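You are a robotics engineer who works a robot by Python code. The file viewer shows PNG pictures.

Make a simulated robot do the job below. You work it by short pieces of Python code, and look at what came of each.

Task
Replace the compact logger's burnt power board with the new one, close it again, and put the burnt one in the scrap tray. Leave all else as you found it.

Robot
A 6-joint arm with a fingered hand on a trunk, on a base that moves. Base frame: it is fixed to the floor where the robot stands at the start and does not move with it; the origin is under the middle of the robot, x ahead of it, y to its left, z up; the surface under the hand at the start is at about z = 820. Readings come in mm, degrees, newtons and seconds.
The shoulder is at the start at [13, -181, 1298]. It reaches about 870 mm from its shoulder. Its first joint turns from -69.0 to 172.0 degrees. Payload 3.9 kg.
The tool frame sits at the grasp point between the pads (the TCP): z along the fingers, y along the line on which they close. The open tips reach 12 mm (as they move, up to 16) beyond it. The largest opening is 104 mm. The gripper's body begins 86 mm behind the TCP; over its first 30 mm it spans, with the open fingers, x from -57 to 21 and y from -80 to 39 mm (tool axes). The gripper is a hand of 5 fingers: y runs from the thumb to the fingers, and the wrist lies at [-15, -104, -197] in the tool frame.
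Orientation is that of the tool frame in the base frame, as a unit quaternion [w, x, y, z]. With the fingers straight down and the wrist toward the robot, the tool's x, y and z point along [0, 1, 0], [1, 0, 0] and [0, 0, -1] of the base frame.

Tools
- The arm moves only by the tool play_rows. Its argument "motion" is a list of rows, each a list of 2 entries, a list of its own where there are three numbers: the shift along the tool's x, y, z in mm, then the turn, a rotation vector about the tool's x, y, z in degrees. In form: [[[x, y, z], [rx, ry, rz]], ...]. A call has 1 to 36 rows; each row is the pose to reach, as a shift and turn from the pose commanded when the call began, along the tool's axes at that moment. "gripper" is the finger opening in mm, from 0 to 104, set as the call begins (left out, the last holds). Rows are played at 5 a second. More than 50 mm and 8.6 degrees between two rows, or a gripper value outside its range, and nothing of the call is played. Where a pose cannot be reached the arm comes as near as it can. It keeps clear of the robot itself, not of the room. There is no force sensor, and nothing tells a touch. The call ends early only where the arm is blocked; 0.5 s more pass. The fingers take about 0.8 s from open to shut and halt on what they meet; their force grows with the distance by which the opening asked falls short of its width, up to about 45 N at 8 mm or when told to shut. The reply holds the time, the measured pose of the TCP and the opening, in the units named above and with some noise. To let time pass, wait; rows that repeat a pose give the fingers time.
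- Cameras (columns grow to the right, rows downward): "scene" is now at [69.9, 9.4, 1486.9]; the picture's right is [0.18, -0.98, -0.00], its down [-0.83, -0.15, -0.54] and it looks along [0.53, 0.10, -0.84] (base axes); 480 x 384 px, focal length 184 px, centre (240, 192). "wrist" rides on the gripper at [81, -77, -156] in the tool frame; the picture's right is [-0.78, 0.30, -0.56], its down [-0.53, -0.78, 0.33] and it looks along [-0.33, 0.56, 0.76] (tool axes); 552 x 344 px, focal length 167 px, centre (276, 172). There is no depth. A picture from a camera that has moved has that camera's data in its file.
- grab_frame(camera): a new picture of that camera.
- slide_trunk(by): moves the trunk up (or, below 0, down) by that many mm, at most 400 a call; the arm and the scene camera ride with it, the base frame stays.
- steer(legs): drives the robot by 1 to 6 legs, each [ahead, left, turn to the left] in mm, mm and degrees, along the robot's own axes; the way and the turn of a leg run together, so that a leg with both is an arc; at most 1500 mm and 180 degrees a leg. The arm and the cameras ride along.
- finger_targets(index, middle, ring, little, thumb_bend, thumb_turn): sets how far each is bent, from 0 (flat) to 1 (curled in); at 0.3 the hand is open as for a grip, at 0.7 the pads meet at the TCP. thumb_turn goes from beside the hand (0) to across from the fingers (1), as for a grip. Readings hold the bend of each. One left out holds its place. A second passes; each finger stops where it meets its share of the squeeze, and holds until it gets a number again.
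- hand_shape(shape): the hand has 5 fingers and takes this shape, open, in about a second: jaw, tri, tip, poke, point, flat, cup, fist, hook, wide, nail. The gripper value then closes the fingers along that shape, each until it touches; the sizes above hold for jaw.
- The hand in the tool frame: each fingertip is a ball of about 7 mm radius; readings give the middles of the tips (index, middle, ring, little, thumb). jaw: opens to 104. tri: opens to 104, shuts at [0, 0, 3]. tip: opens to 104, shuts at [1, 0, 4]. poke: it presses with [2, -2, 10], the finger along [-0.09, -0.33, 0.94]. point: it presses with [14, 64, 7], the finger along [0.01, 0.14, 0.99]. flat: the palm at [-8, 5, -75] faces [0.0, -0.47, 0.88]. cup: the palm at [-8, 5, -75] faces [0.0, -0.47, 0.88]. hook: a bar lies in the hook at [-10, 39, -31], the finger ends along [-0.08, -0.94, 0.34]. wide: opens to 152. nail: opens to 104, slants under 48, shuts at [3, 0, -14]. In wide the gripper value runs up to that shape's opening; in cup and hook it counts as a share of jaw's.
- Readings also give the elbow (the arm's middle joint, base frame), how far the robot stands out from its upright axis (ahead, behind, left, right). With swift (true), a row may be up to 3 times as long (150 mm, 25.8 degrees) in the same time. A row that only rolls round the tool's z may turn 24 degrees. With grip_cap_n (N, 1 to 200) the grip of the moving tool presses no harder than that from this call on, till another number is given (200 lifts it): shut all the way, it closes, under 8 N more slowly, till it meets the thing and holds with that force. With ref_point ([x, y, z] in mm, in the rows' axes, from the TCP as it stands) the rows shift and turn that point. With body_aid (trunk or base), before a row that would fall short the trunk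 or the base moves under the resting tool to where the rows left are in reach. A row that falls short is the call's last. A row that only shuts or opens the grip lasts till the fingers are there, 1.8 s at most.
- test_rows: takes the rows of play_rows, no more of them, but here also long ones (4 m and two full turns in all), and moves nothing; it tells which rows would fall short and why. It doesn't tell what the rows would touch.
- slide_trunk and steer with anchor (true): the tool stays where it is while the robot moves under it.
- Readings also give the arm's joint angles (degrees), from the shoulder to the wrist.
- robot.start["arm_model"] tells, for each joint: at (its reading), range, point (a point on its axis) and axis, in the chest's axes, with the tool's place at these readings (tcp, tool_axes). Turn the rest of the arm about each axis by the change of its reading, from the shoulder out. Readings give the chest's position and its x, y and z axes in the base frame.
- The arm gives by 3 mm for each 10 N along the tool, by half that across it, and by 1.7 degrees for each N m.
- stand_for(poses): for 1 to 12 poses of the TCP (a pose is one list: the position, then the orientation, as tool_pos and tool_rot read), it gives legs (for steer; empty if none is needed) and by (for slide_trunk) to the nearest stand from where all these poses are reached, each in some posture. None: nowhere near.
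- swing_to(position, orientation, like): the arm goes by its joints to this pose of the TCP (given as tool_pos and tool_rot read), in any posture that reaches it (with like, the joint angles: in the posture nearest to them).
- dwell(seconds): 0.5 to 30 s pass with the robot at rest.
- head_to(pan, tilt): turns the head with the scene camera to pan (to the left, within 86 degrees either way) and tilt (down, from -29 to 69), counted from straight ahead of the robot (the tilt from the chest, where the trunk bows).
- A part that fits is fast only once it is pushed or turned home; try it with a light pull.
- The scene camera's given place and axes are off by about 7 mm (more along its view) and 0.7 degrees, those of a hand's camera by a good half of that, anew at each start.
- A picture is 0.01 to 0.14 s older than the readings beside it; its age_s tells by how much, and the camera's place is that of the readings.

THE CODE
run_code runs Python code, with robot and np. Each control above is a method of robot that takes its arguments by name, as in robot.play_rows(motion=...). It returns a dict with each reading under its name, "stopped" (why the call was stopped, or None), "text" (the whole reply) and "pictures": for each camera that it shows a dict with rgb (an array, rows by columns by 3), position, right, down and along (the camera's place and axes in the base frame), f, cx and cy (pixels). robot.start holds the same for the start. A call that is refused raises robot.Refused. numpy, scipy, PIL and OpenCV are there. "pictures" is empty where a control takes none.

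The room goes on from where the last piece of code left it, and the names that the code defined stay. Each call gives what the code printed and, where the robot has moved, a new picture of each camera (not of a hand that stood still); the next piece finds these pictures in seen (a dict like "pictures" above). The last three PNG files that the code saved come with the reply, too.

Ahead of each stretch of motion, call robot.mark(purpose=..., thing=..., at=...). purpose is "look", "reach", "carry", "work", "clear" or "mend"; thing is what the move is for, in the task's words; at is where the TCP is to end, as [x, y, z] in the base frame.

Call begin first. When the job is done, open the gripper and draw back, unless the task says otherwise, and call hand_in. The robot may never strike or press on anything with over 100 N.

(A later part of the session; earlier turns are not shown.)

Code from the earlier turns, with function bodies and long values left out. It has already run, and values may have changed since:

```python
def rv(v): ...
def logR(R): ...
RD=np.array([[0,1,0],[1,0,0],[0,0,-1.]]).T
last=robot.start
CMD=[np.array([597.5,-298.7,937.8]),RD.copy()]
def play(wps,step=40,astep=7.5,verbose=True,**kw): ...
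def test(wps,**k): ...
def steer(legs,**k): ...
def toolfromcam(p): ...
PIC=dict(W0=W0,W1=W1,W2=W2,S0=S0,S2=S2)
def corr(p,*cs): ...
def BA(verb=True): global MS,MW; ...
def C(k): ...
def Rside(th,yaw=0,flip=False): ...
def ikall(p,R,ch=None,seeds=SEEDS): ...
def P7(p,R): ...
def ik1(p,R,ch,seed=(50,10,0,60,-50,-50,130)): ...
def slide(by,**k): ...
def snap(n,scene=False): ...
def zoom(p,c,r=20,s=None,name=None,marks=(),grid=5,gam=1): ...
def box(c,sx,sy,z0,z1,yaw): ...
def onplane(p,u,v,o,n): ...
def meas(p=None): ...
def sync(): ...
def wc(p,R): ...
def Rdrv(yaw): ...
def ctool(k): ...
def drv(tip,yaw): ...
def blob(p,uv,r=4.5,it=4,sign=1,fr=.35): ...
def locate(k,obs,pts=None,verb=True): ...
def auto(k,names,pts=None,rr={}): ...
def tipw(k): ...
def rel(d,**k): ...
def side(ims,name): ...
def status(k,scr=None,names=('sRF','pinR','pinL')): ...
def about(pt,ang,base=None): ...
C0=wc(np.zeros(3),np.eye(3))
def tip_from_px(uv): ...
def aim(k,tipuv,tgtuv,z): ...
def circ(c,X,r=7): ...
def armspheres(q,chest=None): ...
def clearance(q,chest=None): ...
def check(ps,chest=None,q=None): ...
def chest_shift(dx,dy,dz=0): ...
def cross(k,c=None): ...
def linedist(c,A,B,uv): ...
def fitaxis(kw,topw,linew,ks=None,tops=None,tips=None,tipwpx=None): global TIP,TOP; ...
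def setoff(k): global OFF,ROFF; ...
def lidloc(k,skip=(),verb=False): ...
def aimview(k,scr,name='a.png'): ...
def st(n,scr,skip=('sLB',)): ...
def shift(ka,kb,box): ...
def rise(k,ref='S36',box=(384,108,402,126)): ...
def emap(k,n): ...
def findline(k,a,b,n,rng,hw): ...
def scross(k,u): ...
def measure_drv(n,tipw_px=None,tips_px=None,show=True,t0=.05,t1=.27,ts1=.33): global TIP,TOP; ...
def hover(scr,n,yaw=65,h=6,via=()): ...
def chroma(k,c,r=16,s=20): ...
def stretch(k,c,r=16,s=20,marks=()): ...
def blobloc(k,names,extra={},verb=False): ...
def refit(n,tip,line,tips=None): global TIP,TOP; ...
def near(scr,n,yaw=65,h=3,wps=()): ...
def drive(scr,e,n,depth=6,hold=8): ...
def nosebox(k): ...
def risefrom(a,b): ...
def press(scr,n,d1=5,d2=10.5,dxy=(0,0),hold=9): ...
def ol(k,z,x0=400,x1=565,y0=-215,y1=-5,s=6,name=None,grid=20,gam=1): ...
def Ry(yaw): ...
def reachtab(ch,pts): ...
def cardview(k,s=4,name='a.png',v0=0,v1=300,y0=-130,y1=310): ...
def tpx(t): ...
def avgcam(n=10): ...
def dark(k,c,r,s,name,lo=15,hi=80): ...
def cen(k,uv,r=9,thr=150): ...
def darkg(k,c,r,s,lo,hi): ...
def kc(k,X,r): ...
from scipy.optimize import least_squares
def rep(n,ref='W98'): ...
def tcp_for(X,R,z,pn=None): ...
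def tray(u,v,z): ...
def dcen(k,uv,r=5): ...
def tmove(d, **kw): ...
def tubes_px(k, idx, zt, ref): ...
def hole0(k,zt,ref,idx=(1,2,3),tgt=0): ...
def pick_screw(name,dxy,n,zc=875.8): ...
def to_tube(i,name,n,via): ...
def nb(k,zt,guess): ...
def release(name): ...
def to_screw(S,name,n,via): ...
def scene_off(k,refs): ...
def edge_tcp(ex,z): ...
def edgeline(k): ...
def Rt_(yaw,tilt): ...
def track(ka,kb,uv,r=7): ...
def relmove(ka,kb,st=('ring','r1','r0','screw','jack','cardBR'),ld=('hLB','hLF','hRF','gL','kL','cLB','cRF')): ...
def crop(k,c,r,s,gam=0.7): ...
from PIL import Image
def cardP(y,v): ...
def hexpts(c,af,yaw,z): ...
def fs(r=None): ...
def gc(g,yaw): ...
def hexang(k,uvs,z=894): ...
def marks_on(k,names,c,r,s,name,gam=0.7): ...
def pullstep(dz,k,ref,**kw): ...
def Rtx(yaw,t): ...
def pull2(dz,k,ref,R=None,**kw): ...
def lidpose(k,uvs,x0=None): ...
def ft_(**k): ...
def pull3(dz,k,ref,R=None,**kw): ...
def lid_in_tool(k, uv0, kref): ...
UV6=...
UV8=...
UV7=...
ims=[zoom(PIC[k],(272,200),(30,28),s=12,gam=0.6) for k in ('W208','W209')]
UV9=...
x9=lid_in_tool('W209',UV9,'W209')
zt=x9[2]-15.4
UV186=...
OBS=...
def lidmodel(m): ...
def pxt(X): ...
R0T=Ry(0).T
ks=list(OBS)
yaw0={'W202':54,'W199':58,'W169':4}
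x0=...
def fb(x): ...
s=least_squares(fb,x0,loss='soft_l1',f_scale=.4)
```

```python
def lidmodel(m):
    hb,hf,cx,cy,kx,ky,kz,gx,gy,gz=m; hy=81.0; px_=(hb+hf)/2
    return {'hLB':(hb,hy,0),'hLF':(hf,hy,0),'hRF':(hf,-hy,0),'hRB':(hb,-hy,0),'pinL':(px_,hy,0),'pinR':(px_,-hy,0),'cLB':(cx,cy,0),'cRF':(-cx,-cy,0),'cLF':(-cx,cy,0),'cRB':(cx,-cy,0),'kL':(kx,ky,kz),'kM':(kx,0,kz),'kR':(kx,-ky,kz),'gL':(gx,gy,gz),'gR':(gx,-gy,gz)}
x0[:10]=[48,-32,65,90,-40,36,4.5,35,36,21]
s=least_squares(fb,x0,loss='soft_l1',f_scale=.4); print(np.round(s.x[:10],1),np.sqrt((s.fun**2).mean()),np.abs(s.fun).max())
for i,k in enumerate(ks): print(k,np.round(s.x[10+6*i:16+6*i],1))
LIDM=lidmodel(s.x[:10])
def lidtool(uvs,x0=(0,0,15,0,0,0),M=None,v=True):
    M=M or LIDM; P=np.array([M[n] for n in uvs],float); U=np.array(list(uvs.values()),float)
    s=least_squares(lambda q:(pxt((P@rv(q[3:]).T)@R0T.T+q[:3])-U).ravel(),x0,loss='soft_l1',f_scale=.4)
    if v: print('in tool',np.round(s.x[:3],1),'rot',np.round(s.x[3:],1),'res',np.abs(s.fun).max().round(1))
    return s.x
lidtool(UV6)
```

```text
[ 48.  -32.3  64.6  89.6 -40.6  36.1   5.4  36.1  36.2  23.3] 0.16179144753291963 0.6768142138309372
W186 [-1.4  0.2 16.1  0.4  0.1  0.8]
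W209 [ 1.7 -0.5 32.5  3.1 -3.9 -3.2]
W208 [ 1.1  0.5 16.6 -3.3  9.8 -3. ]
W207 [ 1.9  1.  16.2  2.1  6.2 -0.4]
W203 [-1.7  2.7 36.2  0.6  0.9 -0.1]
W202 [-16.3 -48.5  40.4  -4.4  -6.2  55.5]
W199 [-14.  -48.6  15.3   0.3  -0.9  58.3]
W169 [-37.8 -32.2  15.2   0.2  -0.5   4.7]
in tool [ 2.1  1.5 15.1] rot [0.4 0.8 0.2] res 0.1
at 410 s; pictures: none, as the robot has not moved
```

```python
def goal_from(q,want,wrot=(0,0,0)):
    # q: lid pose in tool (pos, rot in level-hand axes). returns commanded pose that puts lid at 'want' in tool with rot wrot
    Rl=CMD[1]@R0T@rv(q[3:]); pl=CMD[0]+CMD[1]@q[:3]
    R=Rl@rv(wrot).T@R0T.T
    return pl-R@np.array(want,float),R
q9=lidtool(UV9)
robot.mark(purpose='mend',thing='lid handle',at=[469,-109,897])
p1,R1=goal_from(q9,(-1.2,0,26)); p2,_=goal_from(q9,(-1.2,0,13.0)); print(p2,np.round(logR(R1@RD.T),1))
play([(CMD[0]+[0,0,1],CMD[1]),(p1,R1)],gripper=27); fs()
play([(p2,R1,5)]); fs(); snap('210')
def lidpx(q,M=None):
    M=M or LIDM; return {n:pxt((np.array(v,float)@rv(q[3:]).T)@R0T.T+q[:3])[0] for n,v in M.items()}
def refine(k,q,names=('hLB','hLF','hRF','pinL','kL','kM','kR','gL'),it=2):
    im=PIC[k]['rgb'].astype('f4')
    for _ in range(it):
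        U=lidpx(q); uvs={}
        for n in names:
            u=U[n]
            if not(9<u[0]<543 and 9<u[1]<335): continue
            if n[0]=='k':
                c=u-.5
                for j in range(3):
                    a,b=int(round(c[0])),int(round(c[1])); r=11; sub=im[b-r:b+r+1,a-r:a+r+1].mean(2); Y,X=np.mgrid[b-r:b+r+1,a-r:a+r+1]
                    rr=np.hypot(X-c[0],Y-c[1]); bg=np.median(sub[(rr>9.5)&(rr<11.5)]); w=np.clip((sub-bg-12)/20,0,1)*(rr<10.5); c=np.array([(w*X).sum(),(w*Y).sum()])/w.sum()
                uvs[n]=c+.5
            else:
                c=dcen(k,u-.5,3 if n[0]=='g' else 4)
                if c is not None: uvs[n]=c+.5
        q=lidtool(uvs,q,v=False)
    U=lidpx(q); print(k,'in tool',np.round(q[:3],1),'rot',np.round(q[3:],1),{n:round(float(np.linalg.norm(U[n]-uvs[n])),1) for n in uvs}); return q
for k,q in (('W206',[2,1.5,15,0,1,0]),('W208',[1,.5,16.6,-3,10,-3]),('W210',[-1.2,0,13,0,0,0])): q10=refine(k,np.array(q,float))
zoom(PIC['W210'],(240,205),(85,85),s=6,gam=0.7,name='a.png',marks=list(lidpx(q10).values()))
```

```text
in tool [ 1.7 -0.5 32.5] rot [ 3.1 -3.9 -3.2] res 0.2
[ 468.8  -107.72  897.48] [ 0.9 -3.9 -1.6]
t 410.4 stop None pos [ 466.5 -106.7  912.8] err [-1.4  1.2  2.3] rerr [-0.6  1.1  0.8] w 28.5 q [-13.5, 86.8, 0.0, 102.5, 67.8, -36.1, 23.4]
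t 410.4 p [466.5, -106.7, 912.8] w 28.5 bend [0.6, 0.6, 0.95, 0.96, 0.59, 1.0] I [ 8.  20.5  4. ] M [-9.3 20.2  3.6] T [  0.  -22.8   3.4]
t 411.5 stop None pos [ 469.7 -107.6  900.6] err [0.9 0.1 3.1] rerr [-0.6  0.9  0.8] w 28.3 q [-5.0, 76.1, 0.0, 101.2, 64.0, -45.5, 16.9]
t 411.5 p [469.7, -107.6, 900.6] w 28.3 bend [0.6, 0.6, 0.95, 0.96, 0.59, 1.0] I [ 8.  21.5  3.9] M [-9.3 20.2  3.6] T [  0.  -22.8   3.4]
W206 in tool [ 1.9  0.9 14.1] rot [ 0.3 -0.4  0.4] {'hLB': 0.5, 'hLF': 1.0, 'hRF': 0.2, 'pinL': 1.2, 'kL': 0.5, 'kM': 0.2, 'kR': 0.2, 'gL': 0.4}
W208 in tool [ 0.9  0.3 16. ] rot [-3.6 10.  -3. ] {'hLB': 0.3, 'hLF': 0.2, 'hRF': 0.3, 'pinL': 0.2, 'kL': 0.1, 'kM': 0.3, 'kR': 0.3, 'gL': 0.4}
W210 in tool [-0.7 -0.8 14.2] rot [ 0.3 -0.6 -1. ] {'hLB': 0.0, 'hLF': 0.1, 'hRF': 0.2, 'pinL': 0.0, 'kL': 0.2, 'kM': 0.1, 'kR': 0.4, 'gL': 0.4}
a.png origin 155 120 scale 6
at 412 s; pictures: scene, wrist, a.png
```

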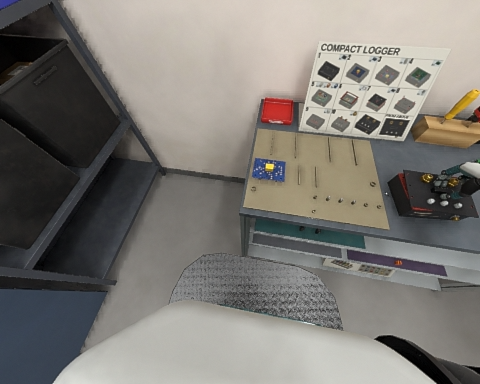

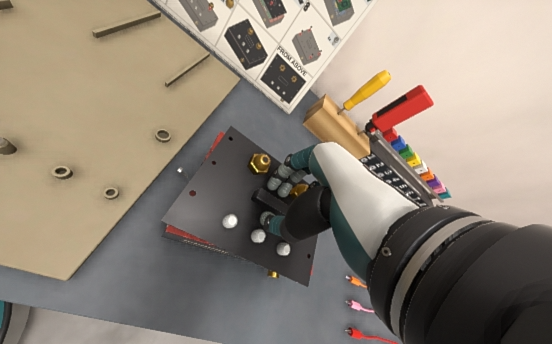

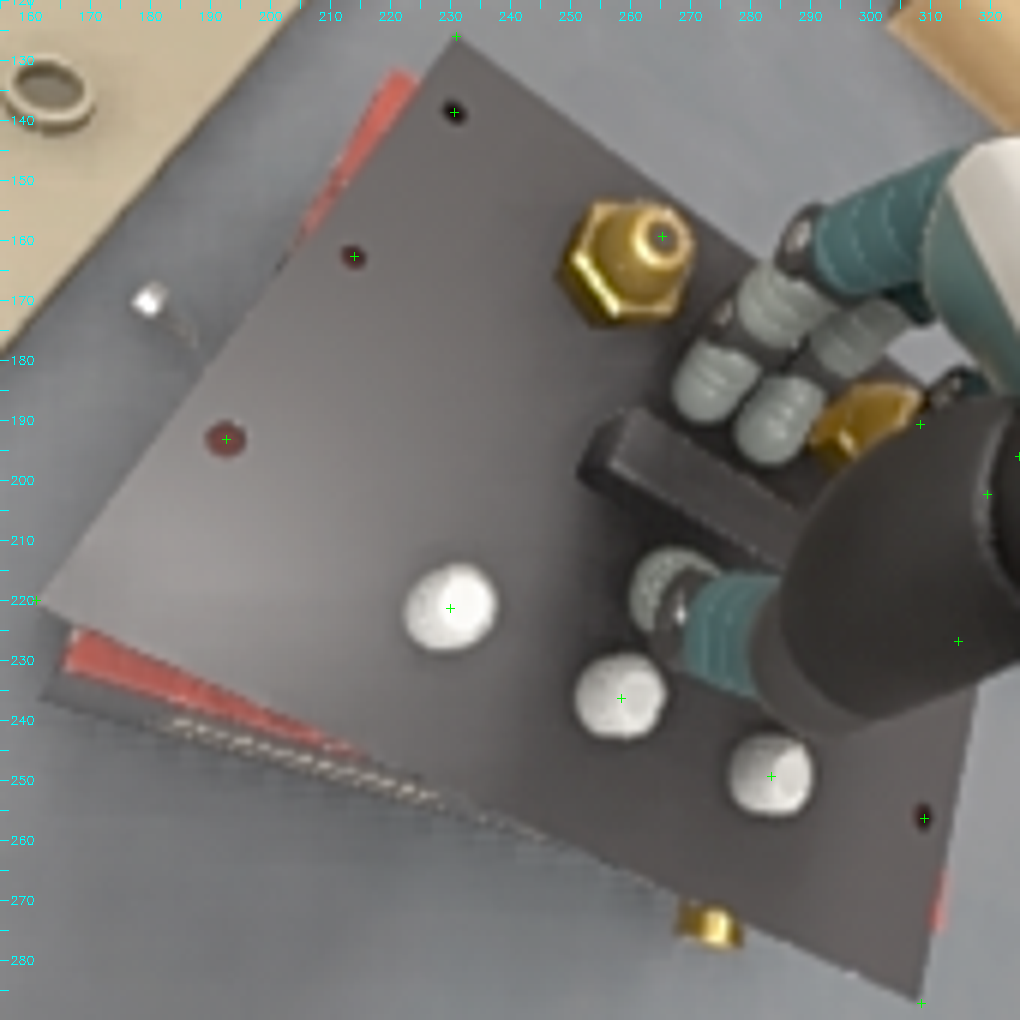

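```python
def Rl_(yaw,t): return Ry(yaw)@rv([t,0,0])
for t in (-4,-9,-14):
    wps=[(CMD[0]+[0,0,20],Rl_(-1.6,t)),(CMD[0]+[10,5,45],Rl_(-1.6,t)),(np.array([560,40,935.]),Rl_(0,t)),(np.array([650,133,900.]),Rl_(0,t)),(np.array([650,133,850.]),Rl_(0,t))]
    print(t,check(wps[:1]),check(wps[:2]),check(wps)); test(wps)
```

```text
-4 (1.0, 41.8, [-13, 86, 102, 66, -36, 24], (83, 'logger', 13)) (1.0, 41.1, [-15, 93, 103, 70, -33, 27], (83, 'logger', 13)) (78.0, 0.0, [-60, 147, 89, -24, -19, 172], (83, 'logger', 13))
-9 (11.0, 42.1, [-15, 85, 102, 62, -31, 27], (78, 'logger', 13)) (11.0, 41.0, [-10, 85, 103, 64, -35, 26], (78, 'logger', 13)) (11.0, 30.4, [37, 7, 78, 8, -66, -1], (67, 'bench', 1))
-14 (19.4, 42.7, [-18, 85, 101, 53, -24, 34], (72, 'logger', 13)) (19.4, 41.3, [-13, 85, 103, 58, -29, 31], (72, 'logger', 13)) (19.4, 30.7, [33, 8, 81, 8, -60, -1], (62, 'bench', 1))
at 412 s; pictures: scene, wrist
```

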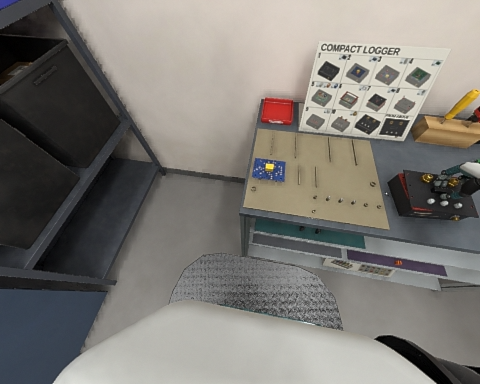

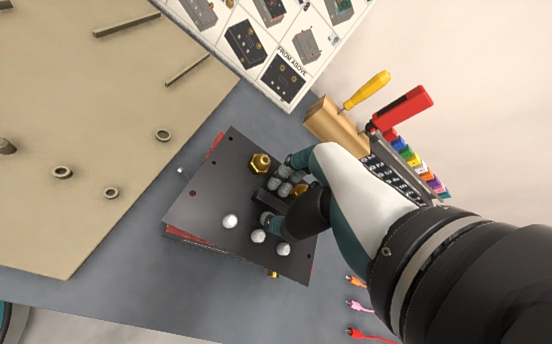

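```python
cp,cR=np.array(last['chest position']),np.array(last['chest axes']).T
q0=np.array([21,54,0,89,57,-70,-5.])
for d in ([-35,0,0],[-55,0,0],[-70,0,0],[-85,0,0]):
    print(d)
    for t in (0,-9,-16):
        wps=[(CMD[0]+[0,0,20],Rl_(-1.6,t)),(CMD[0]+[10,5,45],Rl_(-1.6,t)),(np.array([560,40,935.]),Rl_(0,t)),(np.array([650,133,900.]),Rl_(0,t)),(np.array([650,133,850.]),Rl_(0,t))]
        ch=(cp+np.array(d),cR); print('  ',t,check(wps[:1],ch,q0),check(wps,ch,q0))
```

```text
[-35, 0, 0]
   0 (0.0, 43.9, [20, 56, 92, 54, -71, 3], (84, 'logger', 13)) (0.0, 26.6, [51, 6, 56, 6, -67, -3], (84, 'logger', 13))
   -9 (0.0, 46.6, [7, 65, 97, 57, -51, 11], (81, 'logger', 13)) (0.0, 29.5, [44, 7, 66, 7, -61, -3], (81, 'logger', 13))
   -16 (0.0, 44.1, [-5, 72, 100, 54, -34, 21], (76, 'logger', 13)) (0.0, 29.8, [39, 7, 72, 8, -54, -2], (76, 'logger', 13))
[-55, 0, 0]
   0 (0.0, 40.3, [27, 50, 86, 50, -75, -1], (84, 'logger', 13)) (0.0, 28.6, [56, 6, 46, 6, -62, -4], (84, 'logger', 13))
   -9 (0.0, 51.2, [16, 57, 93, 54, -58, 5], (81, 'logger', 13)) (0.0, 29.1, [48, 6, 58, 7, -57, -3], (81, 'logger', 13))
   -16 (0.0, 48.0, [7, 62, 96, 54, -44, 10], (76, 'logger', 13)) (0.0, 29.4, [43, 6, 65, 8, -51, -3], (76, 'logger', 13))
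[-70, 0, 0]
   0 (0.0, 38.7, [32, 47, 82, 46, -76, -4], (84, 'logger', 13)) (0.0, 28.3, [62, 5, 36, 6, -58, -5], (84, 'logger', 13))
   -9 (0.0, 53.5, [21, 53, 89, 51, -61, 1], (81, 'logger', 13)) (0.0, 28.8, [52, 6, 51, 7, -54, -4], (81, 'logger', 13))
   -16 (0.0, 51.2, [13, 57, 93, 53, -48, 6], (76, 'logger', 13)) (0.0, 29.1, [46, 6, 59, 8, -49, -4], (76, 'logger', 13))
[-85, 0, 0]
   0 (0.0, 37.9, [36, 43, 78, 44, -77, -7], (84, 'logger', 13)) (0.4, 9.9, [74, 5, 12, 5, -45, -6], (84, 'logger', 13))
   -9 (0.0, 51.3, [26, 49, 85, 49, -64, -2], (81, 'logger', 13)) (0.0, 28.5, [56, 5, 43, 7, -50, -5], (81, 'logger', 13))
   -16 (0.0, 54.7, [18, 53, 89, 51, -52, 2], (76, 'logger', 13)) (0.0, 28.8, [50, 6, 52, 8, -46, -5], (76, 'logger', 13))
at 412 s; pictures: none, as the robot has not moved
```

```python
play([(CMD[0]+[0,0,5],CMD[1])])
steer([[-60,0,0]],anchor=True); fs(); snap('211')
q11=refine('W211',np.array([-1,-1,19,0,0,-1.]),it=3)
zoom(PIC['W211'],(240,205),(85,85),s=5,gam=0.7,name='a.png',marks=list(lidpx(q11).values()))
```

```text
t 412.1 stop None pos [ 467.7 -107.2  905.5] err [-1.1  0.5  3. ] rerr [-0.7  0.9  0.6] w 27.2 q [-5.6, 77.6, 0.0, 101.7, 64.6, -45.0, 17.8]
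None [-69.1, 413.6, 0.3] [469.1, -106.1, 904.3] [0.016, 0.712, 0.702, 0.02] [590.0, 300.0, 284.0, 587.0] [-77.2, 408.8, 1205.1]
t 414.1 p [469.1, -106.1, 904.3] w 27.2 bend [0.59, 0.6, 0.95, 0.96, 0.59, 1.0] I [ 8.1 20.8  4.7] M [-9.3 20.2  3.6] T [  0.  -22.8   3.4]
W211 in tool [-1.7 -1.9 18.8] rot [ 0.5 -1.6 -1. ] {'hLB': 0.1, 'hLF': 0.1, 'hRF': 0.2, 'pinL': 0.1, 'kL': 0.1, 'kM': 0.1, 'kR': 0.2, 'gL': 0.2}
a.png origin 155 120 scale 5
at 414 s; pictures: scene, wrist, a.png
```

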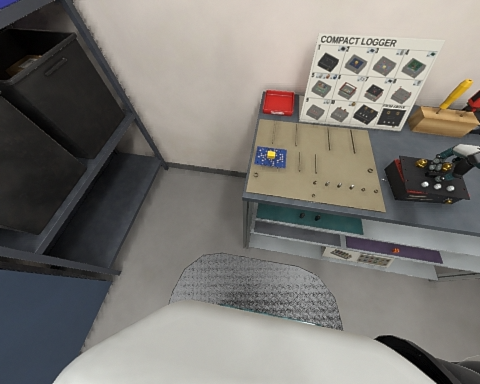

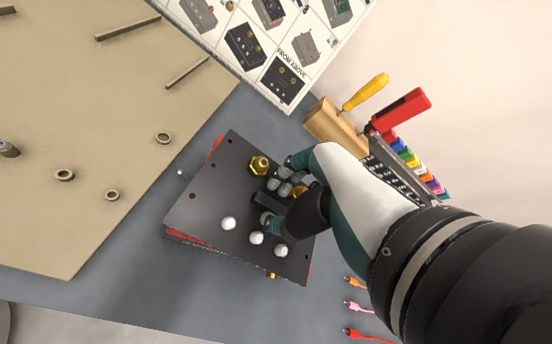

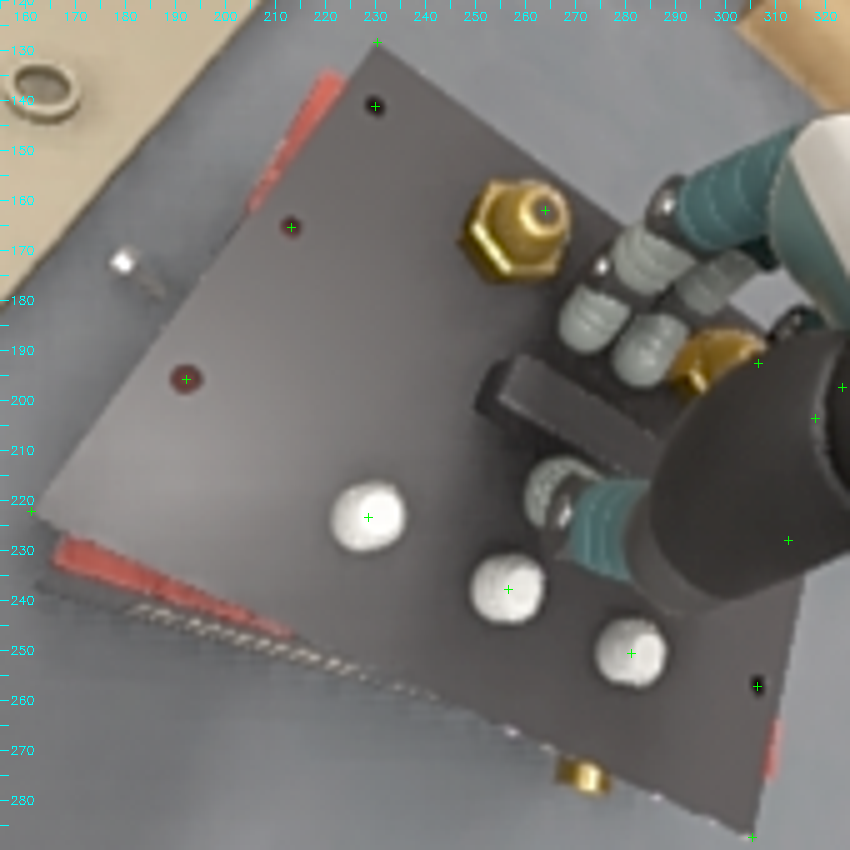

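```python
p2,R1=goal_from(q11,(-1.2,0.3,12.0)); print(p2)
play([(p2,R1,4)]); fs(); snap('212')
q12=refine('W212',np.array([-1,0,13,0,0,0.]),it=3)
```

```text
[ 467.59 -107.5   897.94]
t 414.9 stop None pos [ 466.6 -108.3  899.4] err [-1.  -0.8  1.5] rerr [-0.3 -0.1  0.2] w 28.6 q [20.9, 52.5, 0.0, 88.8, 52.0, -65.3, 1.1]
t 414.9 p [466.6, -108.3, 899.4] w 28.6 bend [0.59, 0.6, 0.95, 0.96, 0.59, 1.0] I [ 6.6 21.5  3.8] M [-9.3 20.2  3.6] T [  0.  -22.8   3.4]
W212 in tool [-0.7  0.8 14.1] rot [-0.1  0.6 -0.4] {'hLB': 0.1, 'hLF': 0.1, 'hRF': 0.1, 'pinL': 0.3, 'kL': 0.1, 'kM': 0.2, 'kR': 0.1, 'gL': 0.3}
at 415 s; pictures: scene, wrist
```

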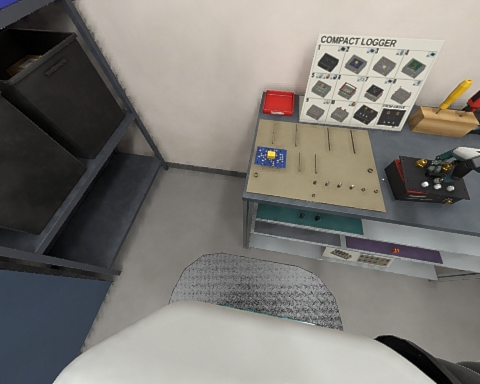

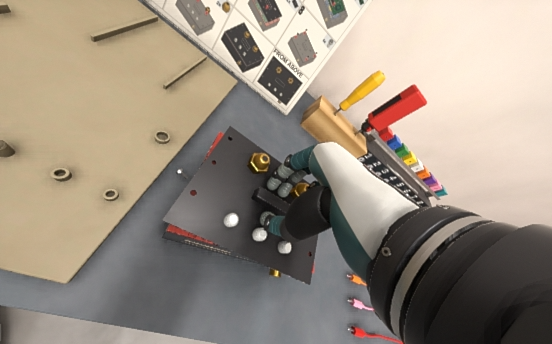

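```python
play([(CMD[0]+[0,0,1.8],CMD[1])],verbose=False)
ft_(index=0.675,middle=0.675,thumb_bend=0.672); snap('213'); q13=refine('W213',q12,it=3)
robot.mark(purpose='carry',thing='lid',at=[468,-107,935])
Rg0=CMD[1].copy(); print(np.round(logR(Rg0@RD.T),1))
play([(CMD[0]+[0,0,8],Rg0,4),(CMD[0]+[0,0,18],rv([0,-3,0])@Rg0,5)]); fs(); snap('214',True); q14=refine('W214',q13+[0,0,1.5,0,6,0],it=4)
ims=[zoom(PIC['W214'],(240,205),(85,85),s=5,gam=0.7,marks=list(lidpx(q14).values())),zoom(PIC['S214'],(420,185),(42,42),s=10,gam=0.7)]
Image.fromarray(np.hstack([ims[0][:840],ims[1][:840]])).save('a.png')
```

```text
t 416.8 p [467.4, -107.5, 901.0] w 11.9 bend [0.67, 0.67, 0.95, 0.96, 0.68, 1.0] I [ 5.1 10.4  3.7] M [-10.3  10.8   4. ] T [  0.  -14.9   4. ]
W213 in tool [-1.1  0.2 15.2] rot [ 0.3  0.4 -0.3] {'hLB': 0.1, 'hLF': 0.0, 'hRF': 0.1, 'pinL': 0.0, 'kL': 0.1, 'kM': 0.2, 'kR': 0.3, 'gL': 0.2}
[ 0.8 -4.5 -1.7]
t 418.2 stop None pos [ 467.8 -107.2  918.3] err [0.2 0.3 0.6] rerr [-0.2 -0.1 -0. ] w 9.6 q [18.4, 56.0, 0.0, 91.9, 54.1, -61.7, 4.0]
t 418.2 p [467.8, -107.2, 918.3] w 9.6 bend [0.67, 0.66, 0.95, 0.96, 0.67, 1.0] I [ 5.8 10.8  3.1] M [-10.7  11.4   4.6] T [  0.4 -13.2   3. ]
W214 in tool [-0.8 -4.  32.2] rot [-0.4  2.9 -1.2] {'hLB': 0.2, 'hLF': 0.2, 'hRF': 0.2, 'pinL': 0.1, 'kL': 0.1, 'kM': 0.1, 'kR': 0.2, 'gL': 0.2}
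at 418 s; pictures: scene, wrist, a.png
```

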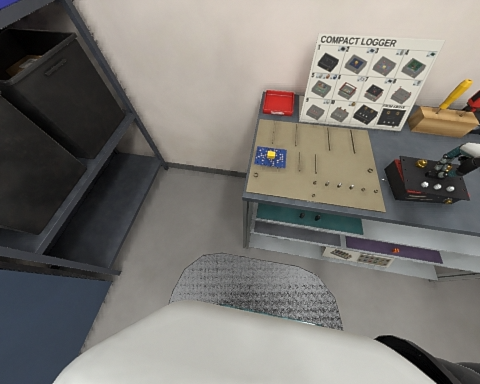

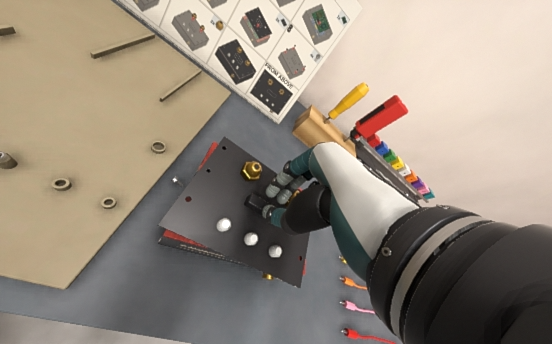

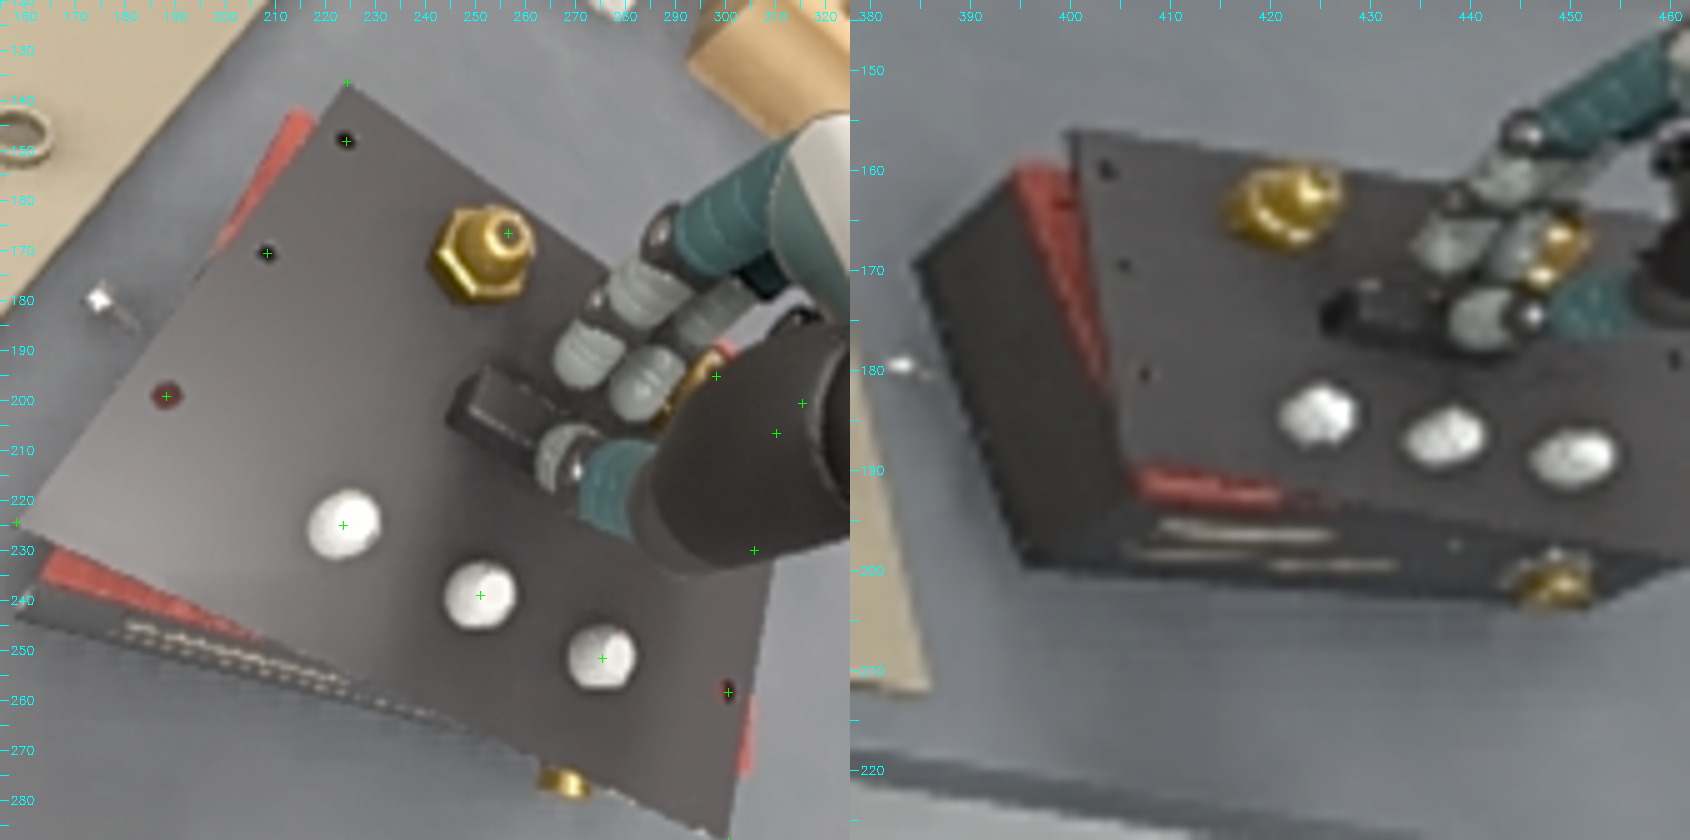

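```python
cp,cR=np.array(last['chest position']),np.array(last['chest axes']).T
Rl=CMD[1]@R0T@rv(q14[3:]); pl=CMD[0]+CMD[1]@q14[:3]; print(pl,np.round(logR(Rl),1))
gRp=pl+Rl@np.array([36.1,-36.2,0]); print('gland base',gRp)
for d in ([0,0,0],[30,0,0],[50,0,0],[65,0,0]):
    ch=(cp+np.array(d),cR); print(d)
    for t in (0,-10,10):
        ps=[(gRp+[0,0,14],Rtx(-60,t)),(gRp+[0,0,60],Rtx(-60,t)),(np.array([590,0,940.]),Rtx(-59,t)),(np.array([676,126,900.]),Rtx(-58,t)),(np.array([676,126,850.]),Rtx(-58,t))]
        print('   ',t,check(ps,ch,np.array([29,38,0,84,9,-86,46.])))
```

```text
[ 467.83 -107.8   885.32] [ 0.6 -4.6 -2.9]
gland base [ 501.94 -145.8   887.78]
[0, 0, 0]
    0 (23.0, 1.6, [74, -2, 4, -39, -56, 76], (69, 'logger', 13))
    -10 (14.2, 0.0, [72, -3, 2, -52, -54, 86], (64, 'logger', 13))
    10 (35.0, 3.8, [75, 0, 6, -26, -60, 68], (70, 'logger', 13))
[30, 0, 0]
    0 (0.4, 1.7, [74, -2, 4, -38, -60, 75], (69, 'logger', 13))
    -10 (0.0, 18.7, [62, -4, 23, -48, -64, 76], (64, 'logger', 13))
    10 (12.7, 3.9, [75, 0, 6, -26, -63, 67], (70, 'logger', 13))
[50, 0, 0]
    0 (0.0, 20.6, [60, -2, 32, -35, -72, 66], (69, 'logger', 13))
    -10 (0.0, 18.3, [54, -4, 38, -46, -69, 71], (64, 'logger', 13))
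    10 (0.0, 14.5, [70, 0, 16, -24, -70, 64], (70, 'logger', 13))
[65, 0, 0]
    0 (0.0, 19.1, [55, -2, 42, -34, -76, 63], (69, 'logger', 13))
    -10 (0.0, 18.0, [50, -5, 46, -46, -72, 68], (64, 'logger', 13))
    10 (0.0, 13.9, [62, 0, 33, -23, -78, 60], (70, 'logger', 13))
at 418 s; pictures: none, as the robot has not moved
```

```python
robot.mark(purpose='mend',thing='lid (by its right gland)',at=[502,-146,902])
play([(np.array([462,-122,938.]),Ry(-30))],astep=8.5,gripper=31)
steer([[55,0,0]])
Rt=Rl@Ry(-58)   # hand aligned with lid, yaw -58 in lid frame
play([(gRp+Rl@np.array([0,0,38.])+[0.5,0.5,0],Rt)],astep=8.5); fs(); snap('215')
zoom(PIC['W215'],(230,245),(115,95),s=6,gam=0.7,name='a.png')
def q_expected(pl,Rl,k=None):
    p,R=(CMD if k is None else toolfromcam(PIC[k])); return np.r_[R.T@(pl-p),logR(R0T.T@R.T@Rl)]
q15=refine('W215',q_expected(pl,Rl,'W215'),names=('hLB','hLF','pinL','kL','kM','kR','gL','gR'),it=4)
```

```text
t 419.5 stop None pos [ 463.  -120.4  938.5] err [1.  1.6 0.5] rerr [ 0.4  0.1 -0.2] w 28.4 q [28.9, 45.6, 0.0, 90.9, 27.7, -83.6, 28.0]
None [-13.2, 414.2, 0.1] [518.7, -120.6, 937.0] [-0.003, 0.866, 0.5, 0.0] [578.0, 311.0, 284.0, 603.0] [-22.8, 409.1, 1204.2]
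t 422.2 stop None pos [ 498.4 -145.6  926.8] err [-1.  -0.   1.1] rerr [ 0.2 -0.5 -0.2] w 28.4 q [27.1, 42.0, 0.0, 89.9, 10.4, -88.9, 56.5]
t 422.2 p [498.4, -145.6, 926.8] w 28.4 bend [0.58, 0.58, 0.95, 0.96, 0.59, 1.0] I [ 8.  22.4  4.9] M [-9.7 22.2  4.6] T [  0.1 -23.6   3.3]
a.png origin 115 150 scale 6
W215 in tool [-14.  -49.7  35.7] rot [-1.5  2.6 58. ] {'hLB': 0.1, 'pinL': 0.7, 'kL': 0.4, 'kM': 0.9, 'kR': 0.3, 'gL': 0.8, 'gR': 0.4}
at 422 s; pictures: scene, wrist, a.png
```

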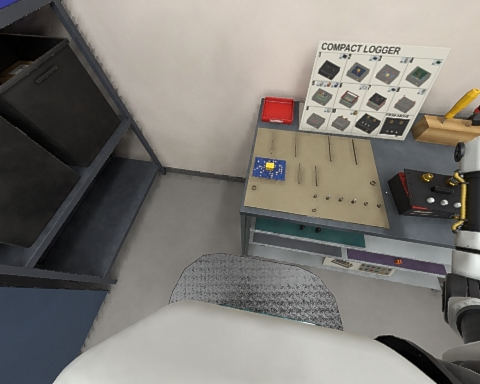

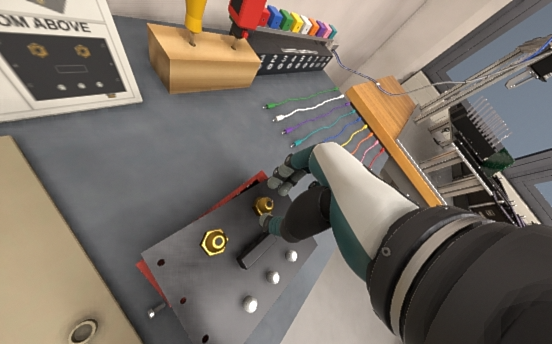

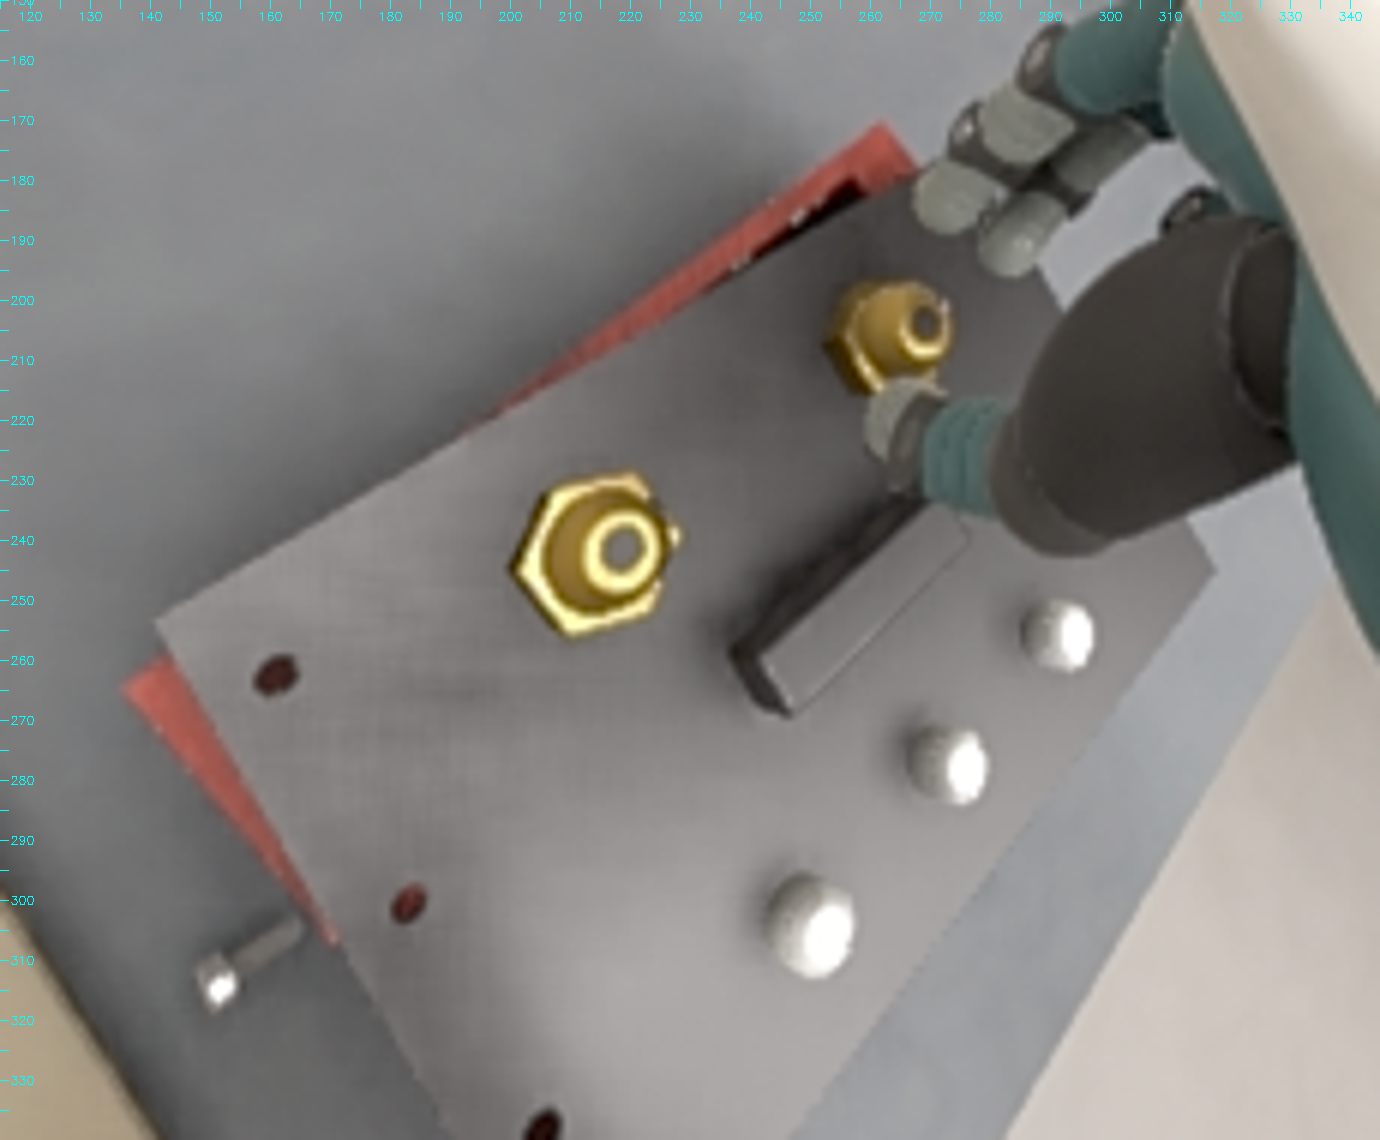

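```python
def pt_tool(q,P): return (rv(q[3:])@np.array(P,float))@R0T.T+q[:3]
gb=pt_tool(q15,(36.1,-36.2,0)); gt=tray(*(dcen('W215',(269,203),3)+.5),gb[2]-23.3); print(gb,gt)
d=np.array([gt[0]*0.5+gb[0]*0.5,gt[1]*0.5+gb[1]*0.5-0.3,gb[2]-15.5]); print(d)
play([(CMD[0]+CMD[1]@(d*[1,1,0.4]),CMD[1]),(CMD[0]+CMD[1]@d,CMD[1],7)],gripper=32); fs(); snap('216')
q=q15.copy(); q[:3]-=d
q16=refine('W216',q,names=('hLB','pinL','kL','kM','kR','gL','gR'),it=4); print(pt_tool(q16,(36.1,-36.2,0)),pt_tool(q16,(36.1,-36.2,23.3)))
zoom(PIC['W216'],(272,205),(40,35),s=12,name='a.png',gam=0.7)
```

```text
[-2.56  0.13 37.49] [-1.24  0.21 14.19]
[-1.9  -0.13 21.99]
t 423.2 stop None pos [ 497.9 -146.6  905.3] err [-1.5 -0.4  1.7] rerr [ 0.1 -0.2  0. ] w 29.7 q [25.3, 41.1, 0.0, 88.5, 9.5, -86.0, 56.9]
t 423.2 p [497.9, -146.6, 905.3] w 29.7 bend [0.58, 0.58, 0.95, 0.96, 0.59, 1.0] I [ 8.  22.4  4.9] M [-8.9 22.8  4. ] T [  0.1 -23.6   3.3]
W216 in tool [-11.4 -49.4  15. ] rot [-1.6  2.7 58. ] {'hLB': 0.2, 'pinL': 0.5, 'kL': 0.9, 'kM': 0.7, 'kR': 0.5, 'gL': 0.8, 'gR': 0.3}
[-0.01  0.4  16.84] [ 1.05  1.03 -6.42]
a.png origin 232 170 scale 12
at 423 s; pictures: scene, wrist, a.png
```

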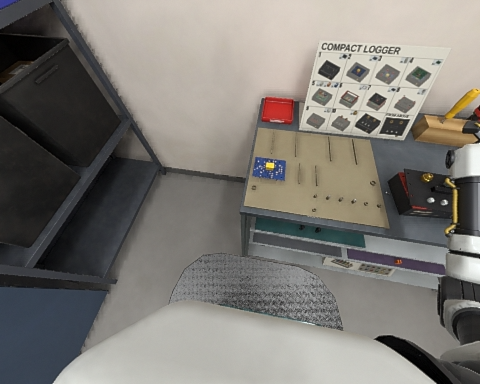

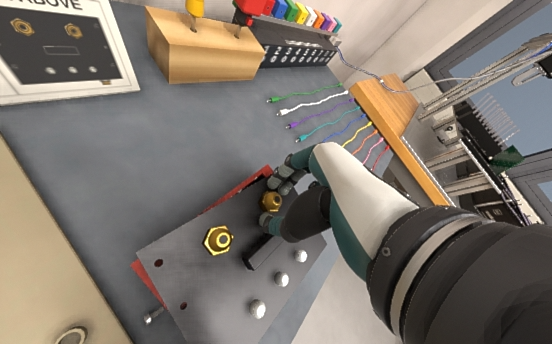

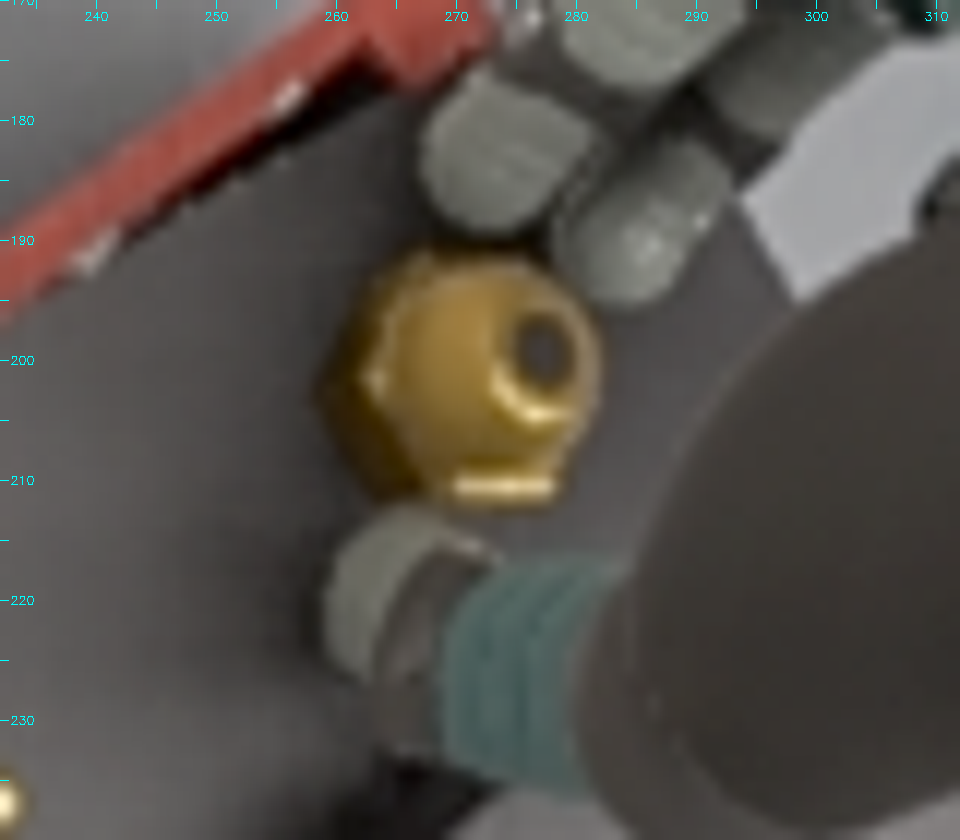

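```python
tmove([[0.3,0,2.0]],verbose=False)
play([(CMD[0],CMD[1])],gripper=0,grip_cap_n=4,verbose=False); fs()
play([(CMD[0],CMD[1])],gripper=0,grip_cap_n=20,verbose=False); fs(); snap('217')
NG=('hLB','pinL','kL','kM','kR','gL','gR')
q17=refine('W217',q16-[0,0,2,0,0,0],names=NG,it=3); print(pt_tool(q17,(36.1,-36.2,0)))
robot.mark(purpose='carry',thing='lid',at=[500,-146,940])
play([(CMD[0]+[0,0,10],CMD[1],4)]); fs(); snap('218',True)
q18=refine('W218',q17,names=NG,it=4); print(pt_tool(q18,(36.1,-36.2,0)))
ims=[zoom(PIC['W218'],(230,240),(105,85),s=5,gam=0.7,marks=list(lidpx(q18).values())),zoom(PIC['S218'],(425,195),(42,42),s=10,gam=0.7)]
Image.fromarray(np.hstack([ims[0][:840],ims[1][:840]])).save('a.png')
ims=[zoom(PIC[k],(272,205),(30,28),s=12,gam=0.7) for k in ('W217','W218')]
Image.fromarray(np.hstack(ims)).save('b.png')
```

```text
t 425.0 p [499.0, -145.5, 902.0] w 18.2 bend [0.62, 0.63, 0.98, 0.99, 0.63, 1.0] I [ 9.6 17.3  3.7] M [-9.7 16.8  4.1] T [  0.4 -16.5   3.3]
t 425.8 p [498.6, -145.3, 901.8] w 16.3 bend [0.62, 0.64, 1.0, 1.0, 0.64, 1.0] I [ 8.3 16.9  4.1] M [-9.7 15.4  4.5] T [  1.5 -16.1   2.8]
W217 in tool [-11.5 -48.9  11.7] rot [-2.4  4.5 57.8] {'hLB': 0.2, 'pinL': 0.9, 'kL': 0.6, 'kM': 0.4, 'kR': 0.9, 'gL': 0.2, 'gR': 0.7}
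[-0.31  0.84 14.81]
t 426.8 stop None pos [ 497.2 -146.5  909.6] err [-2.7 -0.4 -2. ] rerr [ 0.  -0.4 -0.2] w 15.3 q [25.5, 41.4, 0.0, 89.2, 9.7, -86.8, 57.0]
t 426.8 p [497.2, -146.5, 909.6] w 15.3 bend [0.63, 0.65, 1.0, 1.0, 0.64, 1.0] I [ 9.6 16.2  4.4] M [-11.   14.6   2.4] T [ -0.2 -17.    3.1]
W218 in tool [-13.7 -48.5  14.8] rot [-2.4  0.3 60. ] {'hLB': 0.3, 'pinL': 1.4, 'kL': 0.3, 'kM': 0.9, 'kR': 0.1, 'gL': 0.7, 'gR': 0.7}
[-0.53  0.94 14.49]
at 427 s; pictures: scene, wrist, a.png, b.png
```

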